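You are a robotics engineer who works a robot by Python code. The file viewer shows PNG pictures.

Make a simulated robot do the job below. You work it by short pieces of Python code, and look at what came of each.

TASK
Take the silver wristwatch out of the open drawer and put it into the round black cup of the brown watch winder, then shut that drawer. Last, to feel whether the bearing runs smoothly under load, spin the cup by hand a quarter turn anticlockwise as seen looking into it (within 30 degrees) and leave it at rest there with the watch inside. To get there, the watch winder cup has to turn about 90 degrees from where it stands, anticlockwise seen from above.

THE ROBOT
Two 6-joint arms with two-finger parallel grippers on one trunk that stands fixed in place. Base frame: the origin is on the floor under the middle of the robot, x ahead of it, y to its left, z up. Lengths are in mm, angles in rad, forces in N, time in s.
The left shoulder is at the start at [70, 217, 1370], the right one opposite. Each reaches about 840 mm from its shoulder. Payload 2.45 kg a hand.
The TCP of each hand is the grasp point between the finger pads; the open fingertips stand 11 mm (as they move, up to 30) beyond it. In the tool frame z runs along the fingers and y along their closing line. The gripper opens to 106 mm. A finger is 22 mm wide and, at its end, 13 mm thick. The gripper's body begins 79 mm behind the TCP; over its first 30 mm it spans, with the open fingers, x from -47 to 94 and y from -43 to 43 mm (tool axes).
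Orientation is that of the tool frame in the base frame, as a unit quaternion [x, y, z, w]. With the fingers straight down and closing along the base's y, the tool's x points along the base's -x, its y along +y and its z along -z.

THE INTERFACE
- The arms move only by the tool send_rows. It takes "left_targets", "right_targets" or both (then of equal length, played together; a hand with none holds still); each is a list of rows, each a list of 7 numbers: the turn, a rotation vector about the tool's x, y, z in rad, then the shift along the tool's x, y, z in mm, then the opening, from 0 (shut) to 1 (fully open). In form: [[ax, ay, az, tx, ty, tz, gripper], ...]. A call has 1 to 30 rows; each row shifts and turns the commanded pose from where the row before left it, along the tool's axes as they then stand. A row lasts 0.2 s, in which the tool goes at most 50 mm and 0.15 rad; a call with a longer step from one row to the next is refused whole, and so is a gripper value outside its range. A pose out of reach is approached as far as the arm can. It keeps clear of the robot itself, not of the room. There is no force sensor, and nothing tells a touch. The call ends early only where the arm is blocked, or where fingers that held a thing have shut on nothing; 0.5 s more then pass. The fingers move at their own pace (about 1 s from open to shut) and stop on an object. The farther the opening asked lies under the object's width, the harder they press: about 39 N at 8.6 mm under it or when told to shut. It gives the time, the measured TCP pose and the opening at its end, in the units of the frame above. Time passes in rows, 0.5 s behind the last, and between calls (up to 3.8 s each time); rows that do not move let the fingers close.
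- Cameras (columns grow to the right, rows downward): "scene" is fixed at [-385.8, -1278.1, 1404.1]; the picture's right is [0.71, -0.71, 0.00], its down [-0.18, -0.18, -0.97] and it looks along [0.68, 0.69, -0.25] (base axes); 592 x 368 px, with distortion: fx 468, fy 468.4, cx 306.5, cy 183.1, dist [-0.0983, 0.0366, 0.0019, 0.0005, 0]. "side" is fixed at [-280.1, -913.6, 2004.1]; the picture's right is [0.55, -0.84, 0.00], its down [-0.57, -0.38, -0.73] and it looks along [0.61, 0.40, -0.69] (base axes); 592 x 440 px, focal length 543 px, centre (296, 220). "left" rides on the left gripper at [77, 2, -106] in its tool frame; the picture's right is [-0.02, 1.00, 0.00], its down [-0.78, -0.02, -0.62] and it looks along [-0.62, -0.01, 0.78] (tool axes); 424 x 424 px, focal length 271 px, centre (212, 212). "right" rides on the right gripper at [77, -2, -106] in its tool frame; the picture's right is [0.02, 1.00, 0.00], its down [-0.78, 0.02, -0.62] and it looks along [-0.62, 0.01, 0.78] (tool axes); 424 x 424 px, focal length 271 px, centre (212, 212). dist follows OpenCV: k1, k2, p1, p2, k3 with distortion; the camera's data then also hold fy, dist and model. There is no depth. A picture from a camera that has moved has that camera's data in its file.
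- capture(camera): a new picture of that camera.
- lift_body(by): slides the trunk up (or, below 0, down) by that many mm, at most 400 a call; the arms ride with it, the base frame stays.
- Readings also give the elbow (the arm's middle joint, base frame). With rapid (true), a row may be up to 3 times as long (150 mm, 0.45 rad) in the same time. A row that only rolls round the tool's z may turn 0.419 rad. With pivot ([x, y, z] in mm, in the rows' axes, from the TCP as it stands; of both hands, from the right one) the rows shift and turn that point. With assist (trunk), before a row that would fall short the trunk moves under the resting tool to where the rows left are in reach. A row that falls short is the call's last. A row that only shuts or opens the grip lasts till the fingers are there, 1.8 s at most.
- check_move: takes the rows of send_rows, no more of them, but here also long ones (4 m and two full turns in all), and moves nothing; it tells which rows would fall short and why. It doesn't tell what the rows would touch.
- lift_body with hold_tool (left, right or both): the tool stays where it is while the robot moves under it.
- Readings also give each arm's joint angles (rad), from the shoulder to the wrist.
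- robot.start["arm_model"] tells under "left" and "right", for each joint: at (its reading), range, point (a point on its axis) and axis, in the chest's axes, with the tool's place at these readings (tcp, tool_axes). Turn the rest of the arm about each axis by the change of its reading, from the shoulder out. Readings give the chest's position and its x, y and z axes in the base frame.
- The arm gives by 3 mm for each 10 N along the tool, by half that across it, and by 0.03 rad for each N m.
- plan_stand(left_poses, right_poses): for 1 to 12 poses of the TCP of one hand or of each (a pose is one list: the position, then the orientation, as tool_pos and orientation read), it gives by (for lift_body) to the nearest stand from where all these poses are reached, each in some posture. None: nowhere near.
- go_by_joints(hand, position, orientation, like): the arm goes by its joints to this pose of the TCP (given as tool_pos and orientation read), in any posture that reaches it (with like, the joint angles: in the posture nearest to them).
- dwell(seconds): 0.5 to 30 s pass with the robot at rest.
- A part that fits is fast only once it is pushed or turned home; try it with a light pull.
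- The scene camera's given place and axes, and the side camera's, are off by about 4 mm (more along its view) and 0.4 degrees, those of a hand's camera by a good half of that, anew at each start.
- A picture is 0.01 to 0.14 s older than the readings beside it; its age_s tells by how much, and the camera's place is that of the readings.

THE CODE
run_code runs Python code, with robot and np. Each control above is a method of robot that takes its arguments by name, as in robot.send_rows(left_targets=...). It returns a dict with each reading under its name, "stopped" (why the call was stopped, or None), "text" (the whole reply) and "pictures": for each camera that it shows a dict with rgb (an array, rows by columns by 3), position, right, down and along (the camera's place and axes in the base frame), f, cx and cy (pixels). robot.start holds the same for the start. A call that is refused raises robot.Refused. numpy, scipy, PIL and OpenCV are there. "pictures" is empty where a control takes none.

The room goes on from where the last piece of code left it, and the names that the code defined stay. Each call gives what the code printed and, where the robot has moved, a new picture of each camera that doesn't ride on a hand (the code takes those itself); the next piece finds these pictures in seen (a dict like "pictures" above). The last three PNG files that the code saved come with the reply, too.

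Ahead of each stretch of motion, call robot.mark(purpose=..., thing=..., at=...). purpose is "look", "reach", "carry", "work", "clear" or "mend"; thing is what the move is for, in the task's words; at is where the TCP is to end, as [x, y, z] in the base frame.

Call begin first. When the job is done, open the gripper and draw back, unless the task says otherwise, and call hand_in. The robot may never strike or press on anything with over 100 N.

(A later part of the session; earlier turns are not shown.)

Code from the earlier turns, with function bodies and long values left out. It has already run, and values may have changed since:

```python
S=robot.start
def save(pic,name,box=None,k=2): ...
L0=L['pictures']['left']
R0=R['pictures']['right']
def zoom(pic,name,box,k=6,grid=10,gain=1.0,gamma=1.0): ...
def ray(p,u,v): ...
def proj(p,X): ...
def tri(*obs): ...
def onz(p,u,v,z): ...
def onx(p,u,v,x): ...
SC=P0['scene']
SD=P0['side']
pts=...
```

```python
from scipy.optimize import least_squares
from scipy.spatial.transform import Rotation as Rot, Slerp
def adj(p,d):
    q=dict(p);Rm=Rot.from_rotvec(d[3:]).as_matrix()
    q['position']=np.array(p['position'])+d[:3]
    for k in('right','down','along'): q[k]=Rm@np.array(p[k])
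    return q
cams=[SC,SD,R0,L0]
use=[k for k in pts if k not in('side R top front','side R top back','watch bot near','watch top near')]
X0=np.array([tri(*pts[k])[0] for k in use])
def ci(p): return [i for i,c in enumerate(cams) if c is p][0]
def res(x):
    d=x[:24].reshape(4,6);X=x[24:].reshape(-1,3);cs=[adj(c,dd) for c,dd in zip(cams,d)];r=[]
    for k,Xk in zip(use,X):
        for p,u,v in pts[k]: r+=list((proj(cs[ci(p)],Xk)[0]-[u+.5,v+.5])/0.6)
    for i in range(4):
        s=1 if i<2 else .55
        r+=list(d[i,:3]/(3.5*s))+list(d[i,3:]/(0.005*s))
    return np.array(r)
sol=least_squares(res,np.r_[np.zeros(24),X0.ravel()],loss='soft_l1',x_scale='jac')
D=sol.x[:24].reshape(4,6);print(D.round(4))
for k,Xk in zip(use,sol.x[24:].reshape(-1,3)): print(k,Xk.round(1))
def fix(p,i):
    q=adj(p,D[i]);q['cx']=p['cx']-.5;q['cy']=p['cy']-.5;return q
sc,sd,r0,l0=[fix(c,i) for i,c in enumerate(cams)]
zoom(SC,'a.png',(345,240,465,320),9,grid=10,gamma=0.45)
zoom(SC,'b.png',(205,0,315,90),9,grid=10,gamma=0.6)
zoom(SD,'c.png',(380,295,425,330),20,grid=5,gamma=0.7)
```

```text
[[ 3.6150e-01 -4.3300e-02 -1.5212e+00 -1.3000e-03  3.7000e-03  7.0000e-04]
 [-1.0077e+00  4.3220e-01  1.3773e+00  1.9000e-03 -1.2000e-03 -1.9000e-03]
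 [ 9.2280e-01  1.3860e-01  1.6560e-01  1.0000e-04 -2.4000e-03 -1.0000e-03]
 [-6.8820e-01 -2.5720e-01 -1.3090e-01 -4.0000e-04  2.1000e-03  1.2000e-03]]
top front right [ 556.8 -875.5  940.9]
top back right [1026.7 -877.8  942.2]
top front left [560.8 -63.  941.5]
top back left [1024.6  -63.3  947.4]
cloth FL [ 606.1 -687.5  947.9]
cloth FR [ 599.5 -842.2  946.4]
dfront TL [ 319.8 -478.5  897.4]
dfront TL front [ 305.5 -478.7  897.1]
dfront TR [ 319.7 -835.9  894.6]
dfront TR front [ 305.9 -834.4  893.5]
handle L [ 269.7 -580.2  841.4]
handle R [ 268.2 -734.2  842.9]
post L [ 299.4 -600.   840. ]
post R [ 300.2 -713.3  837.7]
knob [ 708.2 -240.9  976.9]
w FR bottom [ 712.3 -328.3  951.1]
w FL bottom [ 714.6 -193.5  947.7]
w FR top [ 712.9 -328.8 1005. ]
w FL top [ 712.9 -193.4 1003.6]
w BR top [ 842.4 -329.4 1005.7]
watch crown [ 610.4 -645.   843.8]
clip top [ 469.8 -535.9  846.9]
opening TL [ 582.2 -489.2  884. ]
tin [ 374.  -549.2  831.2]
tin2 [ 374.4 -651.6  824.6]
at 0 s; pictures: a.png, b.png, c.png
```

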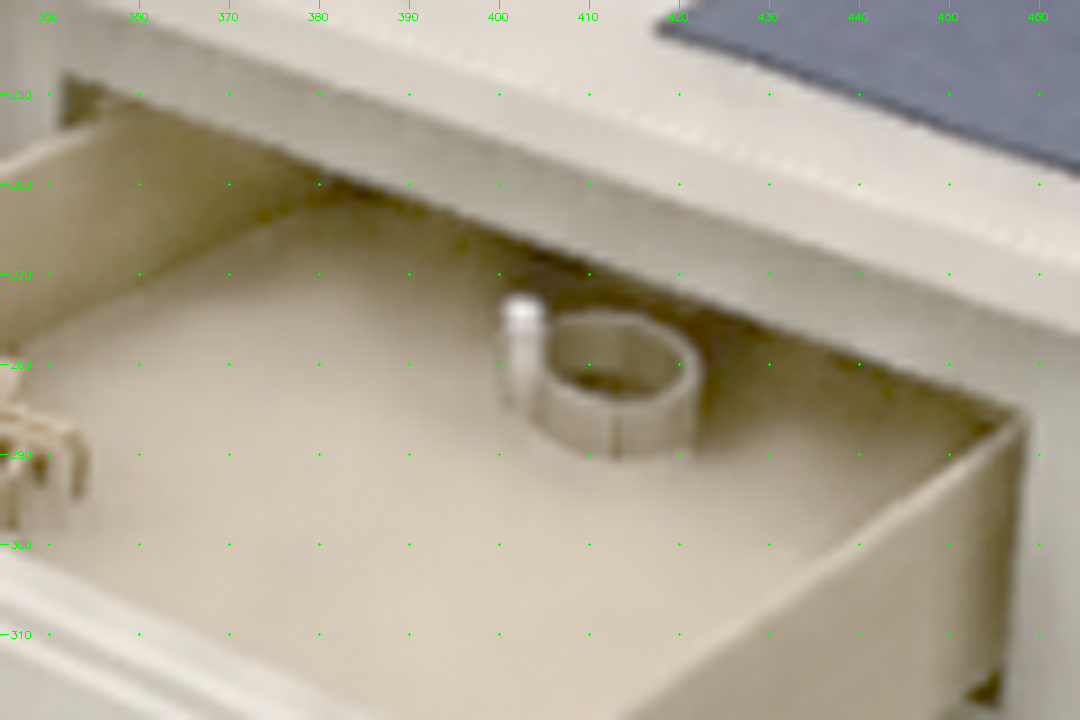

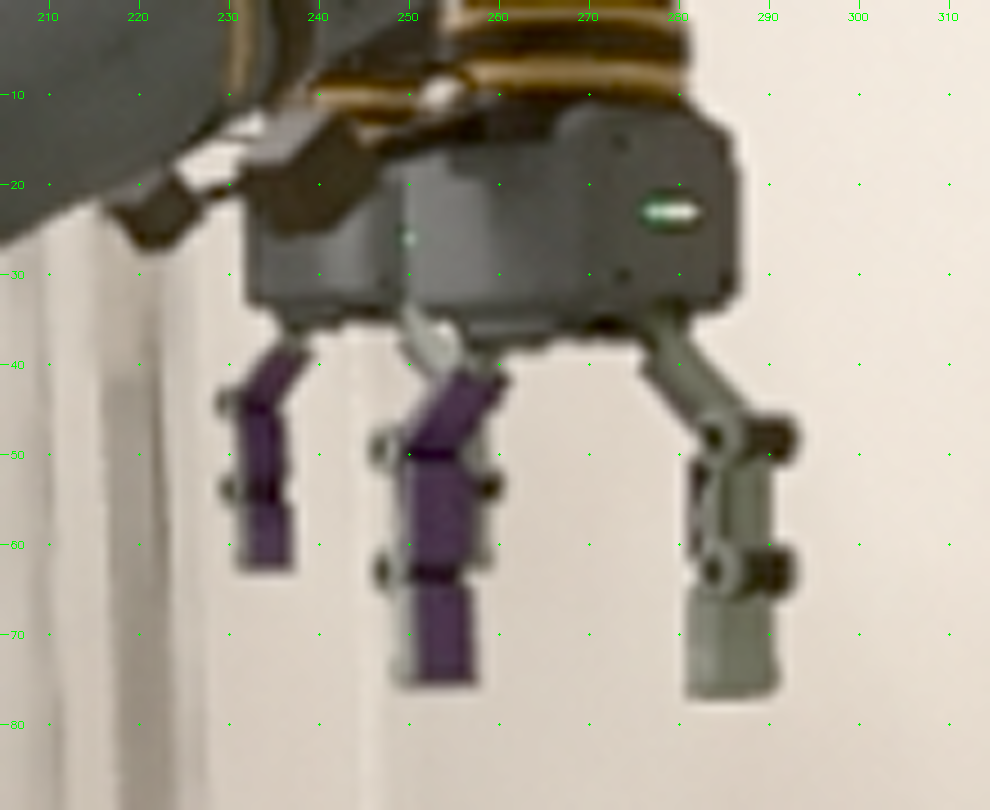

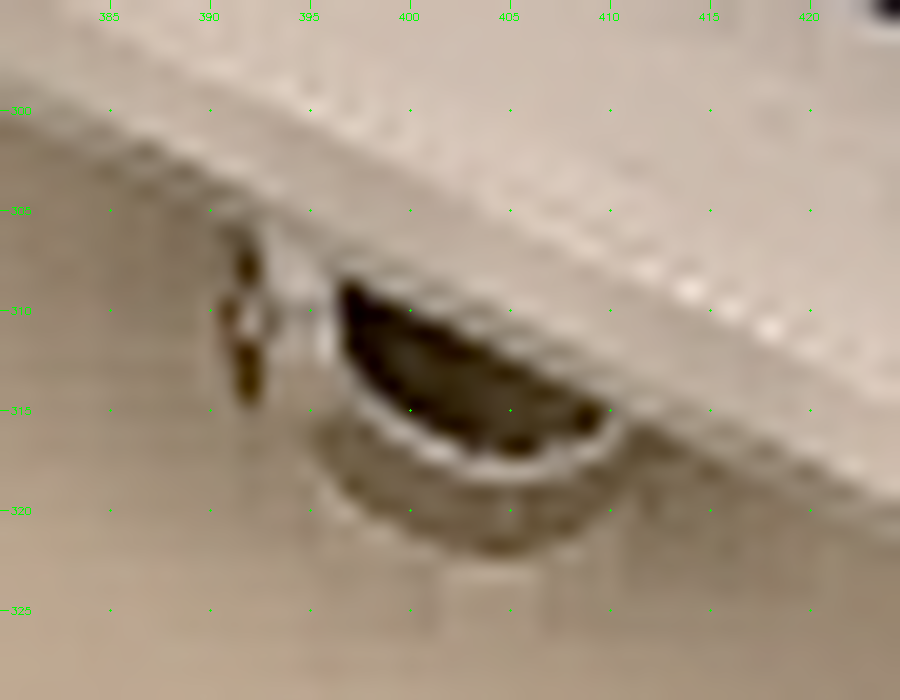

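```python
# bundle again with level/straight constraints and the known fingertips
ix={k:i for i,k in enumerate(use)}
def res2(x):
    r=list(res(x));X=x[24:].reshape(-1,3)
    def same(keys,ax,s):
        v=np.array([X[ix[k],ax] for k in keys]);return list((v-v.mean())/s)
    r+=same(['top front right','top back right','top front left','top back left','w FR bottom','w FL bottom'],2,1.5)
    r+=same(['dfront TL','dfront TR','dfront TL front','dfront TR front'],2,1)
    r+=same(['handle L','handle R','post L','post R'],2,1)
    d=x[:24].reshape(4,6);c=adj(SC,d[0])
    r+=list((proj(c,[344.9,-428.1-59.5,1362.2])[0]-[286.5,77.7])/0.7)
    r+=list((proj(c,[344.9,-428.1+59.5,1362.2])[0]-[253.2,76.3])/0.7)
    r+=list((proj(c,[598.2,-7.5+59.5,1390.7])[0]-[234,63.5])/0.7)
    return np.array(r)
sol=least_squares(res2,sol.x,loss='soft_l1',x_scale='jac')
D=sol.x[:24].reshape(4,6);print(D.round(4));print(res2(sol.x)[-6:])
for k,Xk in zip(use,sol.x[24:].reshape(-1,3)): print(k,Xk.round(1))
sc,sd,r0,l0=[fix(c,i) for i,c in enumerate(cams)]
print('watch',tri((sc,413,284.5),(sd,405,318)),tri((sc,413,290.5),(sd,405,322.3)))
print('back corner',onz(sc,380,261,805),onz(sc,350,277,805))
# cup fit by silhouettes
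sil={0:[(322,167),(325,161.5),(330,158.3),(335,156.7),(340,156),(345,157.3),(348,162),(350.3,169),(347,174),(330,180.2),(325,177),(323.3,172)],
1:[(292,156),(297,151.8),(305,149.6),(312,151),(318,156),(322.3,167),(320,175),(315,180.5),(305,183.3),(298,182)],
2:[(256,263),(259,253),(266,246.5),(275,244.5),(285,247),(293,255),(296.8,267),(294,277),(287,283),(278,285),(268,282.5),(260.5,275)],
3:[(50.3,168),(53,157),(60,149),(68,145.5),(77,144.7),(88,146),(98,151),(105,159),(107.8,170),(106,179),(102,185),(61.5,188.5),(54,180)]}
from scipy.spatial import ConvexHull
def cupaxes(t,yaw):
    n=np.array([-np.sin(t)*np.cos(yaw),-np.sin(t)*np.sin(yaw),np.cos(t)]);e2=np.array([-np.sin(yaw),np.cos(yaw),0]);return np.cross(e2,n),e2,n
def circ(c,e1,e2,r,N=72):
    a=np.linspace(0,2*np.pi,N,endpoint=False);return c+r*(np.outer(np.cos(a),e1)+np.outer(np.sin(a),e2))
def cres(x,views):
    e1,e2,n=cupaxes(x[3],x[4]);Pn=np.r_[circ(x[:3],e1,e2,x[5]),circ(x[:3]-n*x[6],e1,e2,x[5])];r=[]
    for c,s in views:
        H=ConvexHull(proj(c,Pn)).equations
        r+=list((np.c_[s,np.ones(len(s))]@H.T).max(1))
    return np.array(r)
views=[(c,sil[i]) for i,c in enumerate((sc,sd,r0,l0))]
cs=least_squares(cres,[750,-262,1080,0.5,0,44,35],args=(views,),x_scale=[1,1,1,.02,.02,1,1])
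print(cs.x.round(3),np.degrees(cs.x[3:5]),cs.fun.std())
def ori(tilt,yaw=0,roll=0):
    return Rot.from_euler('z',yaw,degrees=True)*Rot.from_euler('y',180-tilt,degrees=True)*Rot.from_euler('z',roll,degrees=True)
print(ori(30).as_matrix().round(2))
def pose(p,R): return list(map(float,p))+list(map(float,R.as_quat()))
ps=[pose([480,-500,890],ori(10)),pose([380,-500,890],ori(10)),pose([530,-670,835],ori(35)),pose([720,-262,1075],ori(55)),pose([150,-600,860],ori(45)),pose([530,-600,860],ori(45)),pose([750,-262,1085],ori(30,0,45)),pose([750,-262,1085],ori(30,0,-45))]
print(robot.plan_stand(right_poses=ps))
```

```text
[[ 1.8757e+00 -1.0880e-01 -9.0590e-01 -4.0000e-03  5.7000e-03 -1.3000e-03]
 [-1.2949e+00 -8.0310e-01  1.0706e+00  2.0000e-04 -1.1000e-03 -3.2000e-03]
 [ 1.8066e+00 -1.7403e+00 -3.9280e-01 -1.2000e-03 -1.6000e-03 -2.1000e-03]
 [ 7.1290e-01 -2.7740e-01 -7.2940e-01 -0.0000e+00  5.0000e-04  2.9000e-03]]
[ 0.54284575  0.15790054  0.71450043  0.48604318  0.28160413 -0.24074877]
top front right [ 556.9 -879.3  939.8]
top back right [1027.8 -882.3  940.2]
top front left [563.6 -63.8 938.8]
top back left [1033.   -63.   940.6]
cloth FL [ 607.4 -691.2  945.2]
cloth FR [ 600.2 -846.2  944.5]
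dfront TL [ 320.7 -481.6  894.3]
dfront TL front [ 306.3 -481.8  894.3]
dfront TR [ 319.3 -839.9  894.1]
dfront TR front [ 304.9 -838.7  894. ]
handle L [ 270.6 -583.8  839.1]
handle R [ 269.7 -737.3  839.4]
post L [ 299.5 -604.2  839. ]
post R [ 298.9 -718.2  838.8]
knob [ 712.5 -242.5  971.6]
w FR bottom [ 717.5 -330.3  943.9]
w FL bottom [ 719.4 -194.7  941.4]
w FR top [ 717.  -330.9 1000.2]
w FL top [ 717.4 -194.7  998.3]
w BR top [ 847.  -331.7 1000.9]
watch crown [ 611.8 -648.8  840.9]
clip top [ 471.  -539.5  844. ]
opening TL [ 584.2 -492.7  880.6]
tin [ 374.7 -552.5  828.6]
tin2 [ 374.9 -655.2  822.3]
watch (array([ 609.7, -685.3,  823.4]), [1.0, 1.0]) (array([ 608.6, -687.7,  807.2]), [0.5, 0.5])
back corner [ 704.6 -509.2  805. ] [ 557.  -513.2  805. ]
[ 7.691920e+02 -2.613430e+02  1.061699e+03  4.350000e-01 -1.830000e-01
  4.534700e+01  3.833800e+01] [ 24.93142879 -10.45987604] 0.43072592406346705
[[-0.87  0.    0.5 ]
 [ 0.    1.    0.  ]
 [-0.5   0.   -0.87]]
{'stopped': None, 'text': 'by: None', 'by': None, 'pictures': {}}
at 0 s; pictures: scene, side
```

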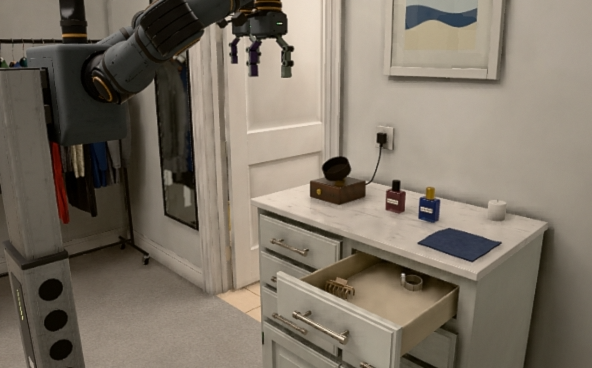

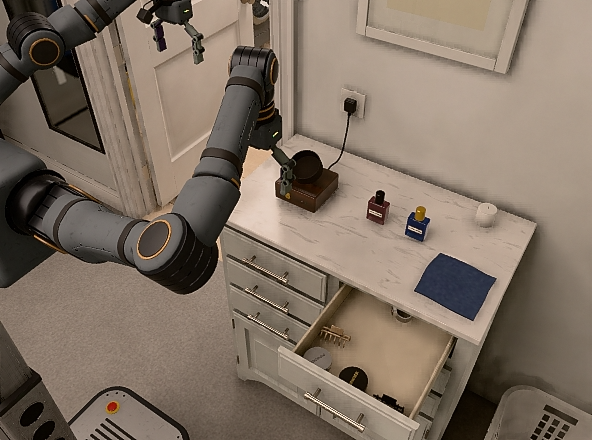

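```python
AM=S['arm_model']['right'];AT=np.array(AM['at']);RG=np.array(AM['range']);PT=np.array(AM['point']);AX=np.array(AM['axis'])
CH0=np.array(S['chest position']);CA=np.array(S['chest axes']).T
J=[0,1,3,4,5,6]
def fk(q,dz=0):
    Rm=np.eye(3);t=np.zeros(3);P=[]
    for k,i in enumerate(J):
        P.append(Rm@PT[i]+t)
        Ri=Rot.from_rotvec(AX[i]/np.linalg.norm(AX[i])*(q[k]-AT[i])).as_matrix()
        t=t+Rm@(PT[i]-Ri@PT[i]);Rm=Rm@Ri
    o=CH0+[0,0,dz]
    return CA@(Rm@AM['tcp']+t)+o,Rot.from_matrix(CA@Rm@np.array(AM['tool_axes']).T),np.array(P)@CA.T+o
print(fk(AT[J])[0],fk(AT[J])[2])
def ik(p,R,dz,q0):
    def f(q):
        a,b,_=fk(q,dz);return np.r_[(a-p),200*(b*R.inv()).as_rotvec()]
    s=least_squares(f,np.clip(q0,RG[J,0]+1e-3,RG[J,1]-1e-3),bounds=(RG[J,0],RG[J,1]),max_nfev=40)
    return s.x,np.linalg.norm(s.fun)
def trace(wps,q=None,n=4):
    q=AT[J] if q is None else q
    p0,R0_,d0=wps[0]
    for p,R,d in wps[1:]:
        sl=Slerp([0,1],Rot.concatenate([R0_,R]));em=0
        for s in np.linspace(0,1,n+1)[1:]:
            q,e=ik(np.array(p0)*(1-s)+np.array(p)*s,sl(s),d0*(1-s)+d*s,q);em=max(em,e)
        P=fk(q,d)[2]
        print(np.round(p),d,'q',q.round(2),'err %.0f/%.0f'%(e,em),'elb',P[2].round(),'wr',P[4].round())
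        p0,R0_,d0=p,R,d
    return q
for dz in(-200,-280):
    print()
    trace([([345,-428,1373],ori(0),0),([345,-428,1373+dz],ori(0),dz),([480,-500,890],ori(10),dz),([380,-500,890],ori(10),dz),([450,-670,930],ori(35),dz),([530,-670,835],ori(35),dz),([450,-670,1000],ori(35),dz),([600,-400,1150],ori(45),dz),([740,-262,1060],ori(55),dz),([400,-400,1100],ori(45),dz),([230,-540,880],ori(35),dz),([530,-540,880],ori(35),dz),([500,-400,1100],ori(25),dz),([765,-262,1070],ori(25,0,45),dz),([765,-262,1070],ori(25,0,-45),dz)])
```

```text
[ 339.42436 -424.11653 1375.25713] [[  69.30252 -147.50171 1368.73895]
 [  69.3028  -216.5019  1368.70785]
 [  50.8744  -498.9862  1465.22384]
 [ 146.21244 -492.97987 1514.26887]
 [ 339.13196 -423.92883 1592.26079]
 [ 339.17796 -423.92433 1537.26004]]

[ 345 -428 1173] -200 q [ 0.46  1.92  1.89  2.04 -1.9   0.32] err 0/0 elb [  51. -496. 1273.] wr [ 345. -428. 1390.]
[ 480 -500  890] -200 q [ 0.2   1.12  1.61  1.12 -1.61  0.03] err 0/11 elb [ 124. -484. 1047.] wr [ 442. -500. 1104.]
[ 380 -500  890] -200 q [-0.2   1.57  1.72  1.53 -1.39  0.15] err 50/50 elb [  98. -514. 1163.] wr [ 415. -496. 1100.]
[ 450 -670  930] -200 q [-0.19  1.57  1.05  2.06 -1.01 -0.7 ] err 32/55 elb [  98. -514. 1163.] wr [ 359. -700. 1113.]
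[ 530 -670  835] -200 q [ 0.36  1.04  0.89  1.32 -1.04 -0.68] err 0/16 elb [ 149. -474. 1039.] wr [ 406. -670. 1013.]
[ 450 -670 1000] -200 q [ 0.07  1.57  1.05  1.87 -1.23 -0.6 ] err 34/34 elb [  99. -514. 1171.] wr [ 363. -701. 1190.]
[ 600 -400 1150] -200 q [ 0.84  0.76  1.76  0.78 -1.76  0.13] err 0/35 elb [ 249. -422. 1048.] wr [ 447. -400. 1303.]
[ 740 -262 1060] -200 q [ 0.82  0.13  1.49  0.13 -1.35 -0.01] err 0/0 elb [ 305. -255.  988.] wr [ 562. -262. 1185.]
[ 400 -400 1100] -200 q [ 0.48  1.57  2.27  1.4  -1.64  0.72] err 83/83 elb [  96. -514. 1182.] wr [ 332. -330. 1305.]
[ 230 -540  880] -200 q [-1.15  1.46  2.34 -0.3  -1.5   1.67] err 201/201 elb [  52. -512. 1129.] wr [ 174. -310.  908.]
[ 530 -540  880] -200 q [-0.21  1.46  1.58  1.45 -0.75  0.01] err 0/159 elb [  91. -512. 1129.] wr [ 406. -540. 1058.]
[ 500 -400 1100] -200 q [ 0.03  2.14  1.91  1.98 -1.01  0.34] err 0/10 elb [  93. -468. 1329.] wr [ 408. -400. 1297.]
[ 765 -262 1070] -200 q [-0.49  2.57  1.71  2.86 -0.16  0.53] err 163/163 elb [ 212. -379. 1376.] wr [ 492. -370. 1213.]
[ 765 -262 1070] -200 q [-0.49  2.57  1.71  2.86 -0.16 -1.04] err 163/163 elb [ 212. -379. 1376.] wr [ 492. -370. 1213.]

[ 345 -428 1093] -280 q [ 0.46  1.92  1.89  2.04 -1.9   0.32] err 0/0 elb [  51. -496. 1193.] wr [ 345. -428. 1310.]
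[ 480 -500  890] -280 q [ 0.37  1.17  1.63  1.18 -1.79  0.06] err 0/3 elb [ 139. -490.  990.] wr [ 442. -500. 1104.]
[ 380 -500  890] -280 q [ 0.06  1.57  1.72  1.57 -1.65  0.15] err 54/54 elb [  99. -514. 1090.] wr [ 422. -495. 1109.]
[ 450 -670  930] -280 q [ 0.11  1.57  1.05  1.85 -1.26 -0.58] err 34/57 elb [  99. -514. 1092.] wr [ 362. -700. 1120.]
[ 530 -670  835] -280 q [ 0.35  1.18  1.02  1.37 -1.15 -0.56] err 0/23 elb [ 136. -492.  992.] wr [ 406. -670. 1013.]
[ 450 -670 1000] -280 q [ 0.35  1.57  1.09  1.7  -1.43 -0.5 ] err 25/25 elb [  97. -514. 1099.] wr [ 353. -690. 1191.]
[ 600 -400 1150] -280 q [ 1.14  0.63  1.62  0.64 -1.96  0.03] err 0/20 elb [ 300. -391. 1015.] wr [ 447. -400. 1303.]
[ 740 -262 1060] -280 q [ 1.    0.12  1.45  0.12 -1.49 -0.02] err 0/0 elb [ 334. -253.  955.] wr [ 562. -262. 1185.]
[ 400 -400 1100] -280 q [ 0.74  1.57  2.16  1.56 -1.74  0.59] err 56/56 elb [  91. -514. 1109.] wr [ 302. -361. 1301.]
[ 230 -540  880] -280 q [-0.54  1.58  0.55  2.67 -1.8  -1.31] err 201/201 elb [  96. -514. 1076.] wr [ 221. -804. 1004.]
[ 530 -540  880] -280 q [-0.08  1.57  1.58  1.57 -0.92  0.01] err 11/166 elb [  99. -514. 1086.] wr [ 420. -542. 1062.]
[ 500 -400 1100] -280 q [ 0.06  2.36  1.77  2.29 -1.06  0.16] err 0/11 elb [  86. -425. 1302.] wr [ 408. -400. 1297.]
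[ 765 -262 1070] -280 q [-0.36  2.57  1.69  2.86 -0.25  0.55] err 169/169 elb [ 186. -379. 1311.] wr [ 486. -374. 1189.]
[ 765 -262 1070] -280 q [-0.36  2.57  1.69  2.86 -0.25 -1.02] err 169/169 elb [ 186. -379. 1311.] wr [ 486. -374. 1189.]
at 0 s; pictures: none, as the robot has not moved
```

```python
print('left wall',tri((sc,300,278.7),(sd,298,344))) 
for z in (870,875,880):
    print(z,onz(sc,302,278.2,z),onz(sc,355,253.6,z),onz(sd,294,350,z),onz(sd,345.5,285,z),onz(r0,172,40,z),onz(r0,178,150,z))
for x in (480,380):
  for z in (980,885):
    q,e=ik(np.array([x,-503,z]),ori(0),0,np.array([0.2,1.1,1.6,1.1,-1.6,0]));print(x,z,q.round(2),round(e),fk(q)[2][2].round())
q1,e=ik(np.array([470,-503,985]),ori(0),0,np.array([0.2,1.1,1.6,1.1,-1.6,0]))
for s in np.linspace(0,1,9):
    p,R,P=fk(AT[J]*(1-s)+q1*s);print(p.round(),R.as_matrix()[:,2].round(2),P[2].round())
print(robot.plan_stand(right_poses=[pose([480,-503,885],ori(0)),pose([370,-503,885],ori(0)),pose([470,-503,985],ori(0))]))
```

```text
left wall (array([ 363.9, -505.9,  865.2]), [2.1, 2.1])
870 [ 364.9 -515.   870. ] [ 577.5 -512.3  870. ] [ 339.7 -507.6  870. ] [ 586.4 -512.9  870. ] [ 337.3 -504.5  870. ] [ 564.5 -505.9  870. ]
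875 [ 357.9 -522.1  875. ] [ 568.5 -519.5  875. ] [ 336.9 -509.4  875. ] [ 582.6 -514.7  875. ] [ 336.7 -503.8  875. ] [ 562.1 -505.3  875. ]
880 [ 350.9 -529.3  880. ] [ 559.5 -526.6  880. ] [ 334.2 -511.2  880. ] [ 578.7 -516.5  880. ] [ 336.2 -503.2  880. ] [ 559.7 -504.7  880. ]
480 980 [ 0.33  0.77  1.3   0.73 -1.7  -0.19] 0 [ 167. -424. 1176.]
480 885 [ 0.35  0.63  1.04  0.59 -1.49 -0.3 ] 0 [ 180. -392. 1153.]
380 980 [-0.4   1.45  1.69  1.4  -1.18  0.13] 0 [  82. -512. 1323.]
380 885 [-0.15  0.92  1.47  0.94 -1.36 -0.08] 0 [  71. -454. 1187.]
[ 339. -424. 1375.] [ 0. -0. -1.] [  51. -499. 1465.]
[ 374. -449. 1349.] [ 0.07  0.02 -1.  ] [  71. -509. 1431.]
[ 406. -472. 1315.] [ 0.11  0.03 -0.99] [  90. -514. 1395.]
[ 433. -492. 1274.] [ 0.14  0.04 -0.99] [ 106. -513. 1358.]
[ 454. -508. 1226.] [ 0.15  0.04 -0.99] [ 121. -507. 1320.]
[ 469. -518. 1172.] [ 0.14  0.03 -0.99] [ 133. -496. 1283.]
[ 477. -521. 1112.] [ 0.11  0.03 -0.99] [ 143. -479. 1246.]
[ 477. -517. 1049.] [ 0.06  0.01 -1.  ] [ 150. -458. 1212.]
[ 470. -503.  985.] [ 0.  0. -1.] [ 155. -432. 1180.]
{'stopped': None, 'text': 'by: 0.0', 'by': 0.0, 'pictures': {}}
at 0 s; pictures: scene, side
```

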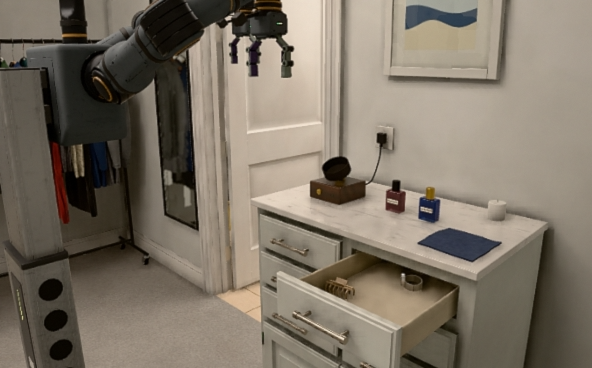

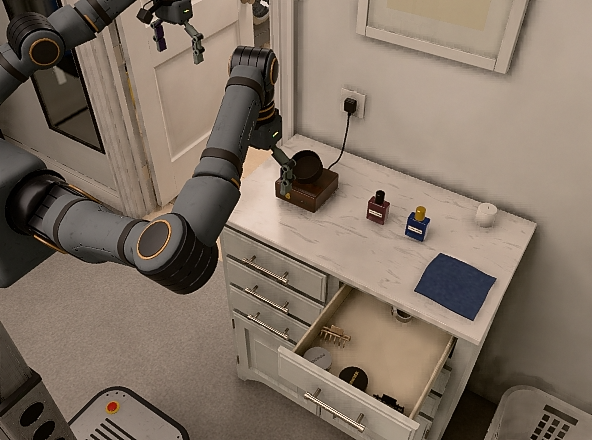

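```python
q1,e=ik(np.array([495,-506,975]),ori(0),0,np.array([0.2,1.1,1.6,1.1,-1.6,0]))
like=list(map(float,np.insert(q1,2,0)))
robot.mark(purpose='reach',thing='open drawer',at=[505,-506,878])
st=robot.go_by_joints(hand='right',position=[495,-506,975],orientation=list(map(float,ori(0).as_quat())),like=like)
print(st['text'])
R1=robot.capture(camera='right')['pictures']['right']
zoom(R1,'a.png',(0,0,424,424),2.5,grid=20)
zoom(R1,'b.png',(50,170,150,270),9,grid=10,gamma=0.7)
```

```text
clock: 3.4
left_tool_pos: [598.7, -7.8, 1402.0]
left_orientation: [-0.001, 1.0, 0.001, -0.002]
left_finger_gap: 106.1
left_joint angles: [1.979, -0.363, 0.0, 0.073, 0.157, -2.023, 0.405]
left_elbow: [313.2, 112.5, 1507.4]
right_tool_pos: [494.5, -505.8, 976.3]
right_orientation: [0.002, 1.0, 0.001, 0.002]
right_finger_gap: 106.1
right_joint angles: [0.379, 0.737, 0.0, 1.248, 0.682, -1.696, -0.215]
right_elbow: [180.0, -416.2, 1177.4]
trunk travel left (down, up): [-842.0, 98.0]
chest position: [5.4, -2.8, 1369.6]
chest axes: [[1.0, 0.0, -0.0033], [0.0, 1.0, 0.0019], [0.0033, -0.0019, 1.0]]
at 3 s; pictures: scene, side, a.png, b.png
```

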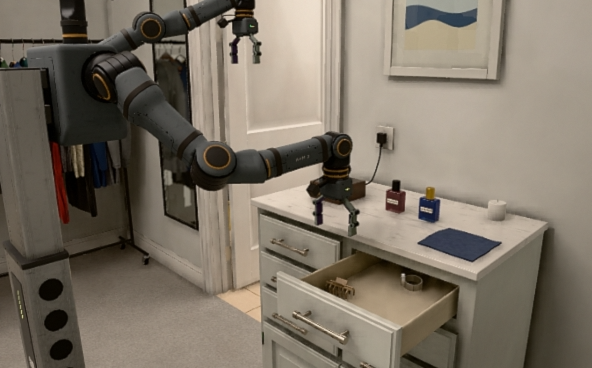

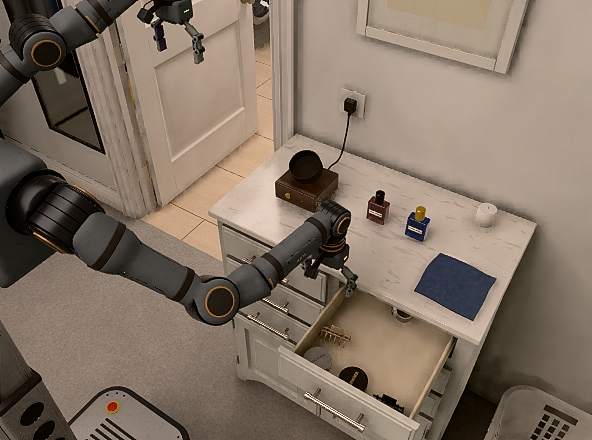

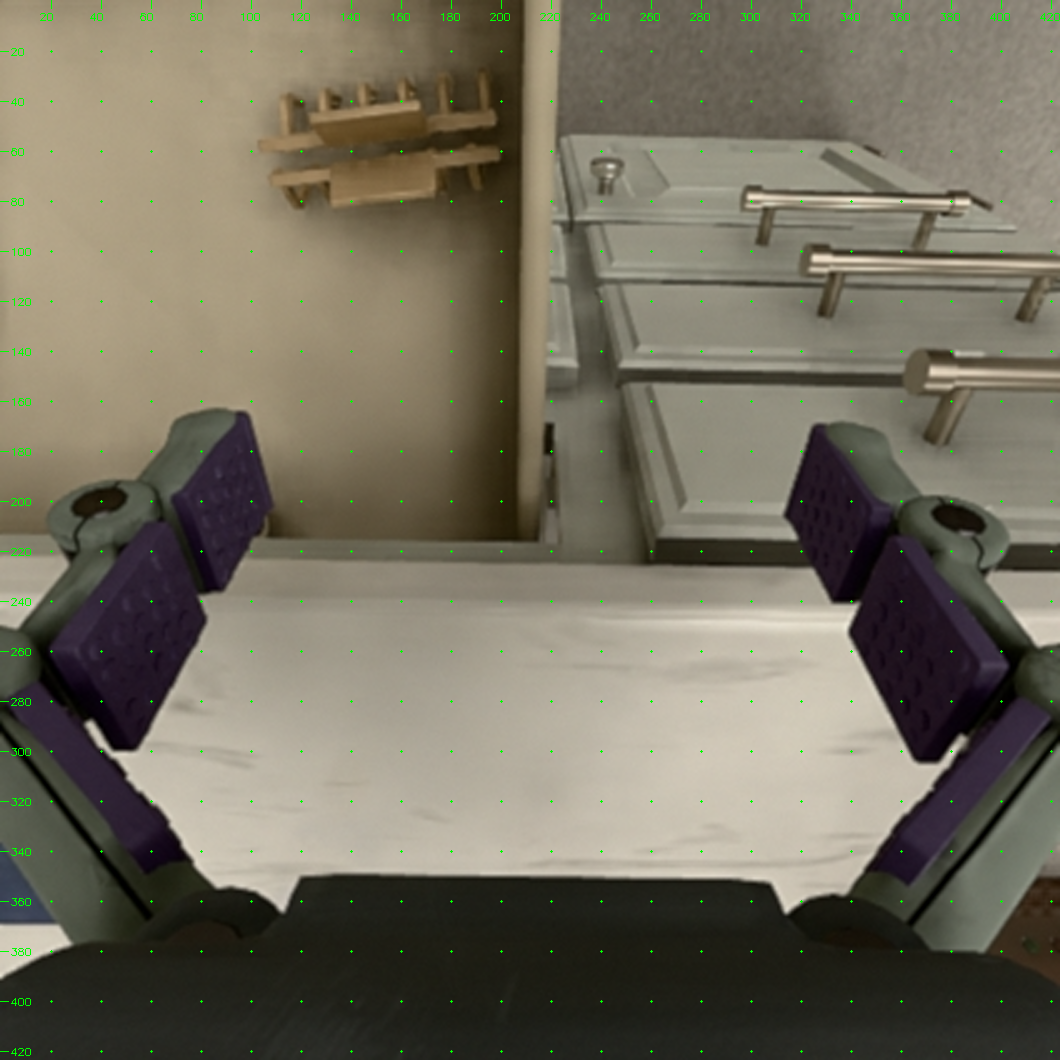

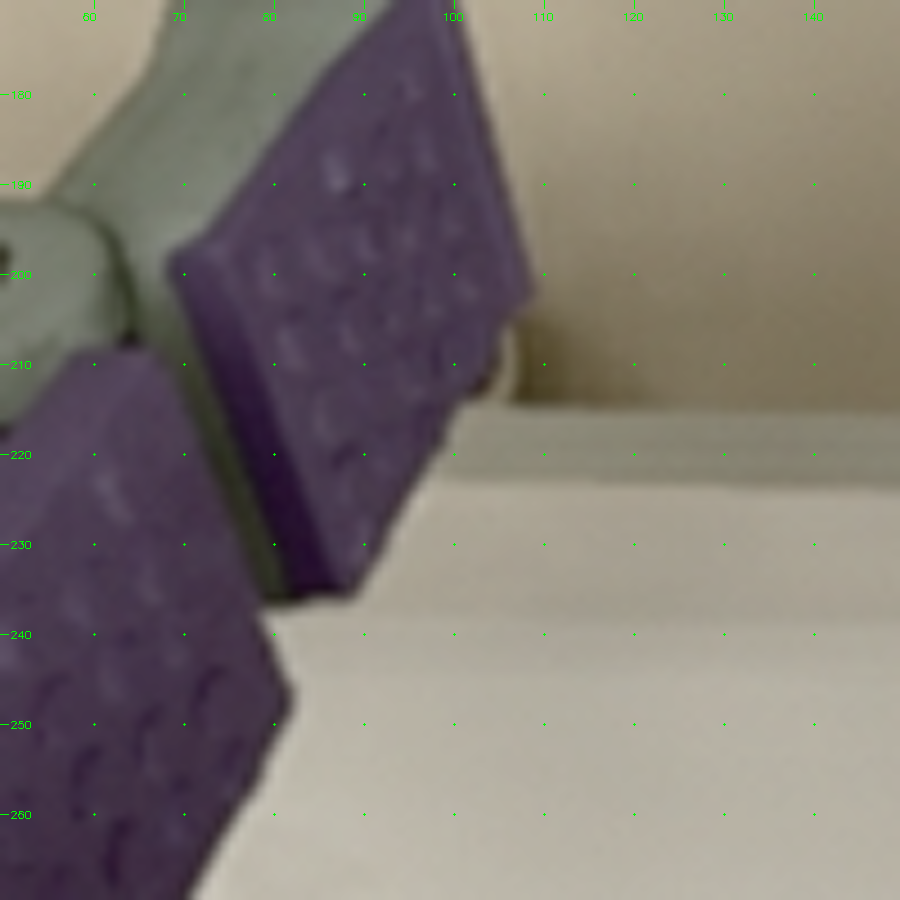

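```python
def hc(p):
    q=dict(p);q['cx']=p['cx']-.5;q['cy']=p['cy']-.5;return q
r1=hc(R1)
for z in (865,875): print(onz(r1,209,20,z),onz(r1,223.5,20,z),onz(r1,207,200,z),onz(r1,216.5,200,z))
print('top edge',onz(r1,212,245,940),onz(r1,212,245,945),onx(r1,212,224,560))
print('rail',onx(r1,212,216,582))
print('clip',tri((r1,174,76),(sc,337,277.3),(sd,332,324.7),(r0,162,107)),onz(r1,191,75,810))
print('opening TL',tri((r1,224,216.5),(sc,351.5,247.5),(sd,338.5,280)))
print('left drawer TR',tri((r1,259,215),(sc,339.5,241.5),(sd,326,276)))
print('left handle R end',tri((r1,364,148),(sc,304.5,252.5),(sd,286.5,281),(r0,239.5,134)))
# finger check
pp=np.array(st['right_tool_pos']);RR=Rot.from_quat(st['right_orientation'])
print(proj(r1,pp+RR.apply([[11,-53,11],[-11,-53,11],[11,53,11],[-11,53,11]])).round(1))
s1=fix(seen['scene'],0);d1=fix(seen['side'],1)
print(proj(s1,pp+RR.apply([[0,-59.5,11],[0,59.5,11]])).round(1),proj(d1,pp+RR.apply([[0,-59.5,11],[0,59.5,11]])).round(1))
zoom(s1,'a.png',(300,165,380,245),11,grid=5,gamma=.7);zoom(d1,'b.png',(295,235,375,305),11,grid=5,gamma=.7)
```

```text
[ 430.3 -507.6  865. ] [ 430.1 -498.1  865. ] [ 575.7 -507.4  865. ] [ 575.5 -498.   865. ]
[ 429.7 -507.5  875. ] [ 429.5 -498.5  875. ] [ 568.3 -507.4  875. ] [ 568.2 -498.4  875. ]
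top edge [ 561.8 -503.   940. ] [ 556.6 -503.1  945. ] [ 560.  -503.   918.5]
rail [ 582.  -502.4  882. ]
clip (array([ 470.8, -538.2,  843.2]), [3.4, 0.8, 1.1, 1.7]) [ 475.  -523.7  810. ]
opening TL (array([ 585.1, -491.5,  879.3]), [0.9, 1.3, 0.7])
left drawer TR (array([ 568. , -461.7,  894.8]), [1.3, 0.3, 1.5])
left handle R end (array([ 531.6, -356.8,  840. ]), [2.1, 0.4, 0.6, 1.8])
[[100.3 166.8]
 [109.8 203.3]
 [318.4 171.6]
 [307.4 207.3]]
[[351.5 234.5]
 [318.  223.2]] [[348.3 293.4]
 [307.1 273.1]]
at 3 s; pictures: a.png, b.png
```

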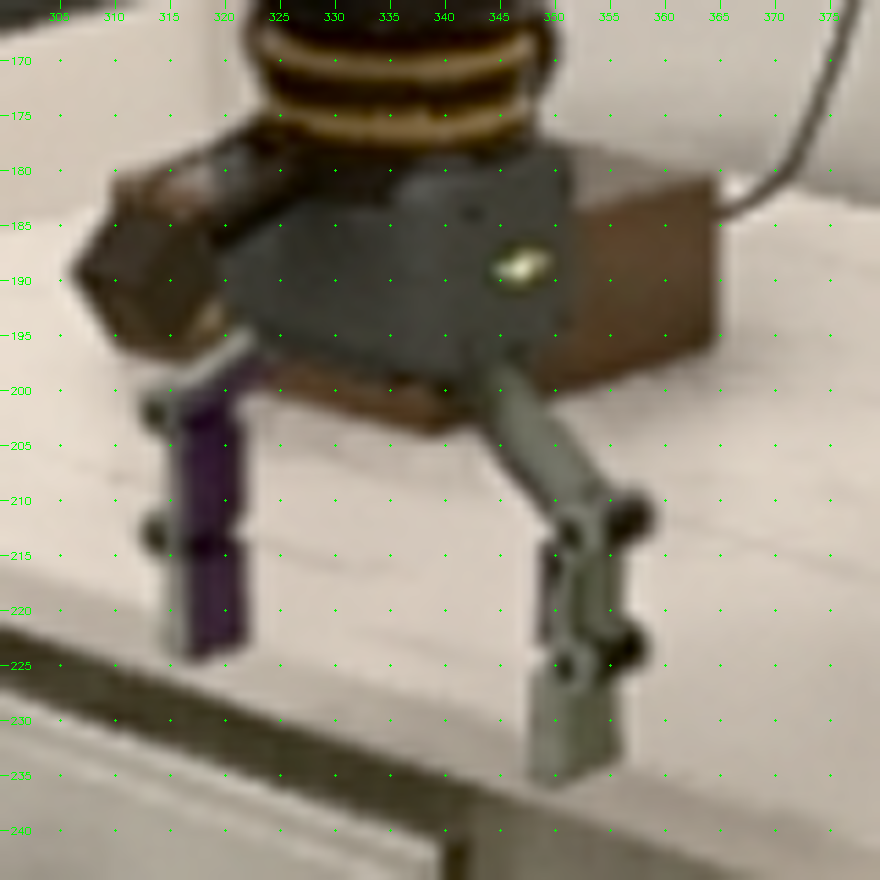

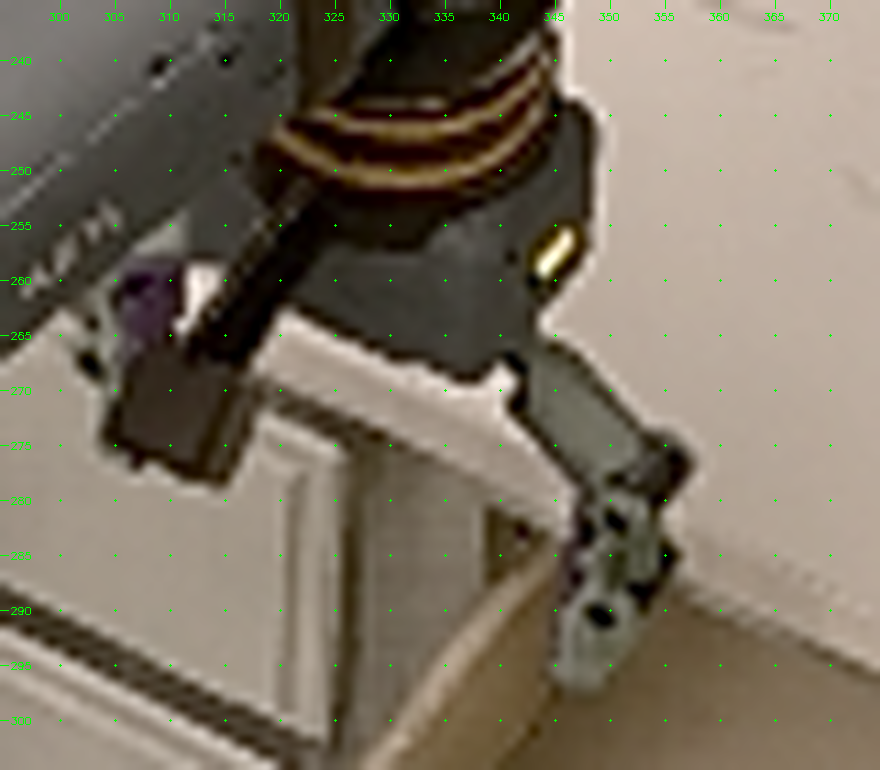

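```python
CMD={'p':np.array([495,-506,975.]),'R':ori(0),'g':106.}
def torows(seq,c=None):
    c=c or CMD;p,R=c['p'],c['R'];rows=[]
    for p2,R2,g in seq:
        rows.append([*map(float,(R.inv()*R2).as_rotvec()),*map(float,R.inv().apply(np.array(p2)-p)),float(np.clip(g/106.,0,1))]);p,R=np.array(p2,float),R2
    return rows
def line(p,R=None,g=None,n=5,frm=None,ease=True,gn=None):
    p0,Ra,g0=frm if frm else (CMD['p'],CMD['R'],CMD['g'])
    R=Ra if R is None else R;g=g0 if g is None else g
    sl=Slerp([0,1],Rot.concatenate([Ra,R]));out=[]
    for i in range(1,n+1):
        t=i/n;s=(0.5*t+0.5*(3*t*t-2*t**3)) if ease else t
        out.append((np.array(p0)*(1-s)+np.array(p,float)*s,sl(min(s,1)),g0+(g-g0)*min(1,i/(gn or n))))
    return out
def show(st):
    R=Rot.from_quat(st['right_orientation'])
    print('t',st['clock'],'stopped',st['stopped'],'pos',st['right_tool_pos'],'cmd',CMD['p'].round(1),'rot err',np.degrees((CMD['R'].inv()*R).as_rotvec()).round(1),'gap',st['right_finger_gap'],'q',st['right_joint angles'],'chest',st['chest position'])
def play(seq,**k):
    global st
    st=robot.send_rows(right_targets=torows(seq),**k)
    CMD.update(p=np.array(seq[-1][0],float),R=seq[-1][1],g=seq[-1][2]);show(st)
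    if st['stopped']: print(st['text'])
    return st
def cap(c='right'): return hc(robot.capture(camera=c)['pictures'][c])
a=line([505,-503.3,876],g=34,n=6,gn=3)
a+=line([505,-503.3,876],g=5,n=1,frm=a[-1])
play(a)
r2=cap();zoom(r2,'a.png',(0,0,424,424),2.5,grid=20,gamma=.7)
```

```text
t 6.0 stopped None pos [504.5, -505.0, 876.9] cmd [ 505.  -503.3  876. ] rot err [-0.2  0.2  0.1] gap 9.2 q [0.463, 0.581, 0.0, 0.901, 0.52, -1.454, -0.351] chest [5.0, -2.7, 1369.1]
at 6 s; pictures: scene, side, a.png
```

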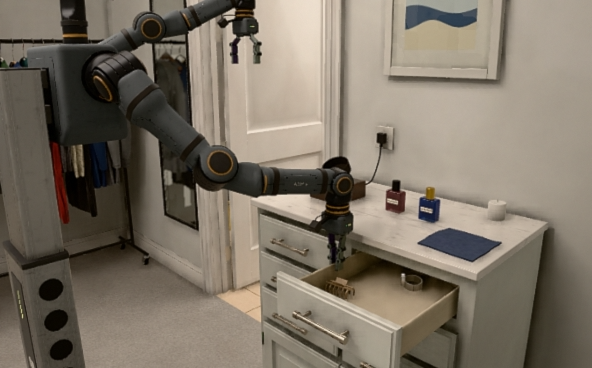

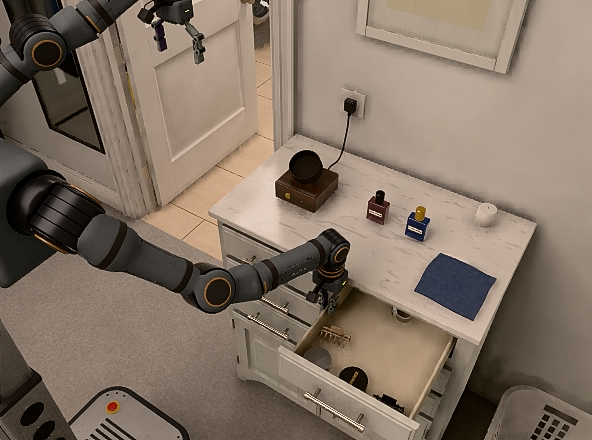

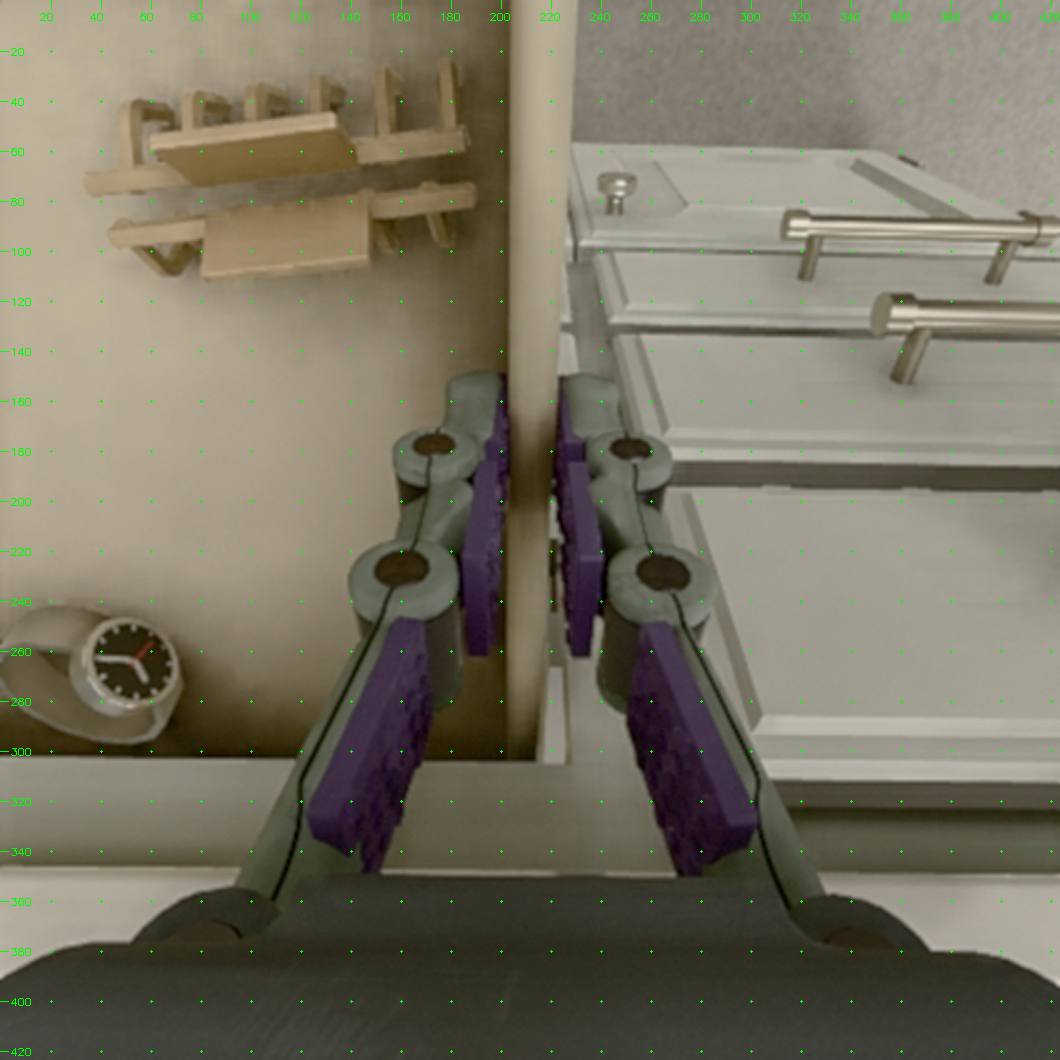

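```python
robot.mark(purpose='work',thing='open drawer',at=[425,-505,876])
a=line([501,-505,876],n=1);a+=line([425,-505,876],n=8,frm=a[-1])
play(a)
r3=cap();zoom(r3,'a.png',(0,0,424,424),2.5,grid=20,gamma=.7)
```

```text
t 8.3 stopped None pos [434.3, -505.4, 877.3] cmd [ 425. -505.  876.] rot err [-0.2 -1.1  0. ] gap 9.2 q [0.07, 0.771, 0.0, 1.304, 0.782, -1.426, -0.187] chest [7.7, -3.8, 1368.8]
at 8 s; pictures: scene, side, a.png
```

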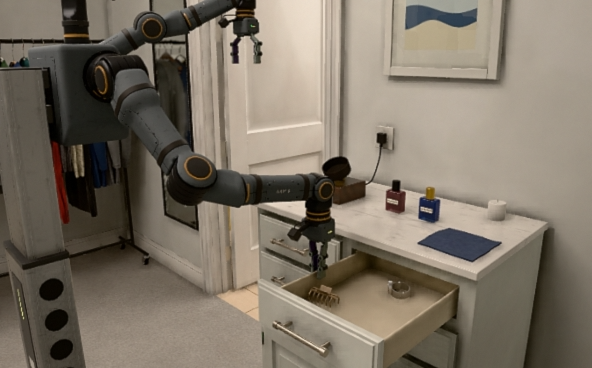

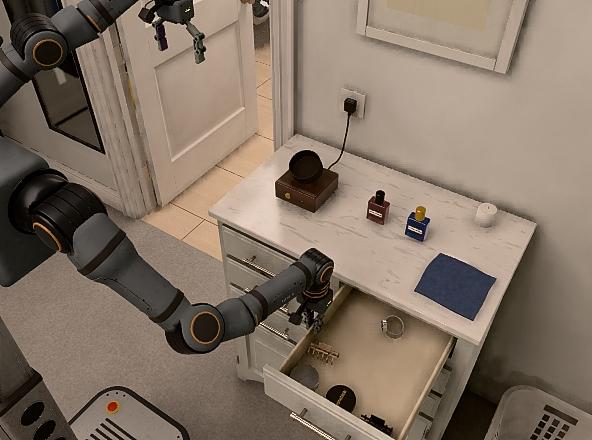

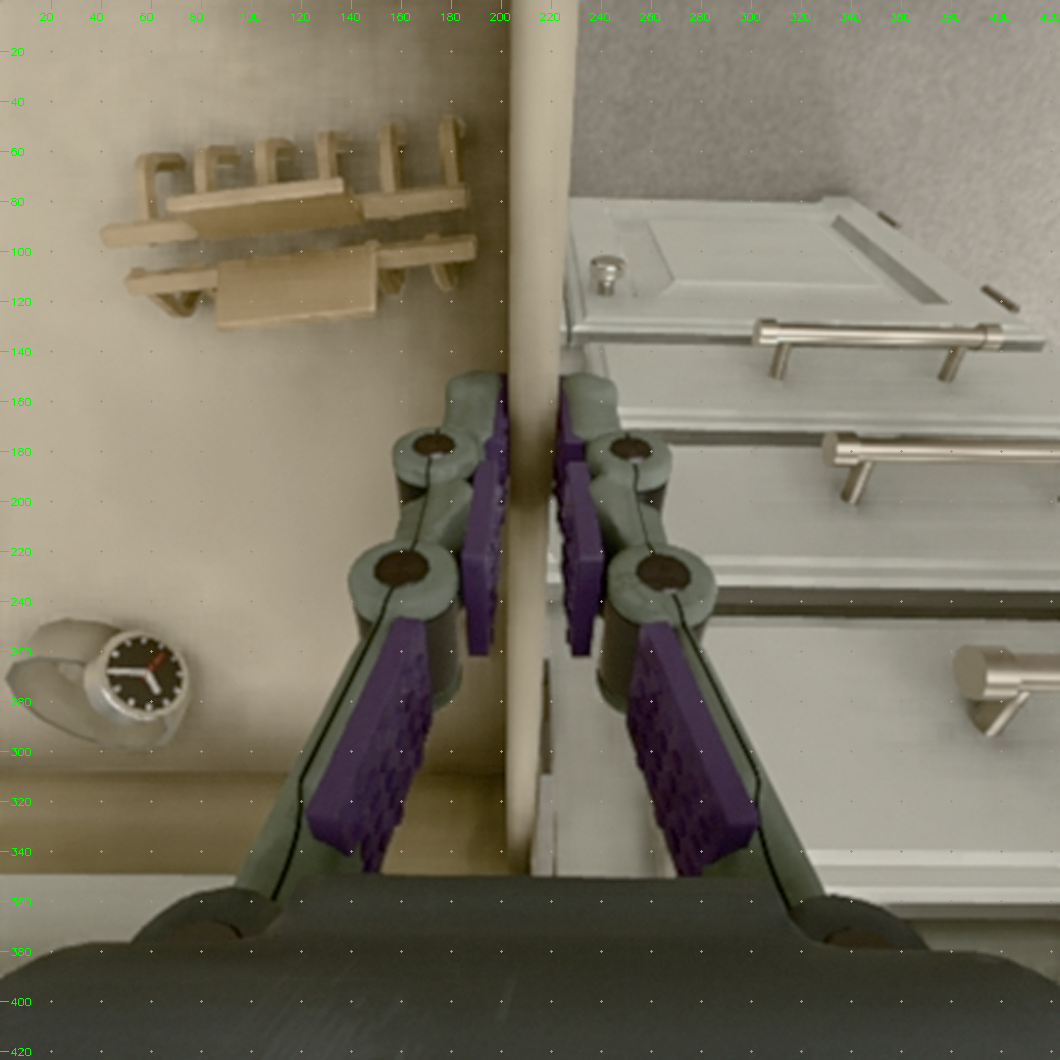

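```python
s3=fix(seen['scene'],0);d3=fix(seen['side'],1)
zoom(s3,'a.png',(375,268,425,308),20,grid=5,gamma=.8)
zoom(d3,'b.png',(370,305,415,345),20,grid=5,gamma=.8)
zoom(r3,'c.png',(0,235,90,315),11,grid=5,gamma=.8)
```

```text
at 8 s; pictures: a.png, b.png, c.png
```

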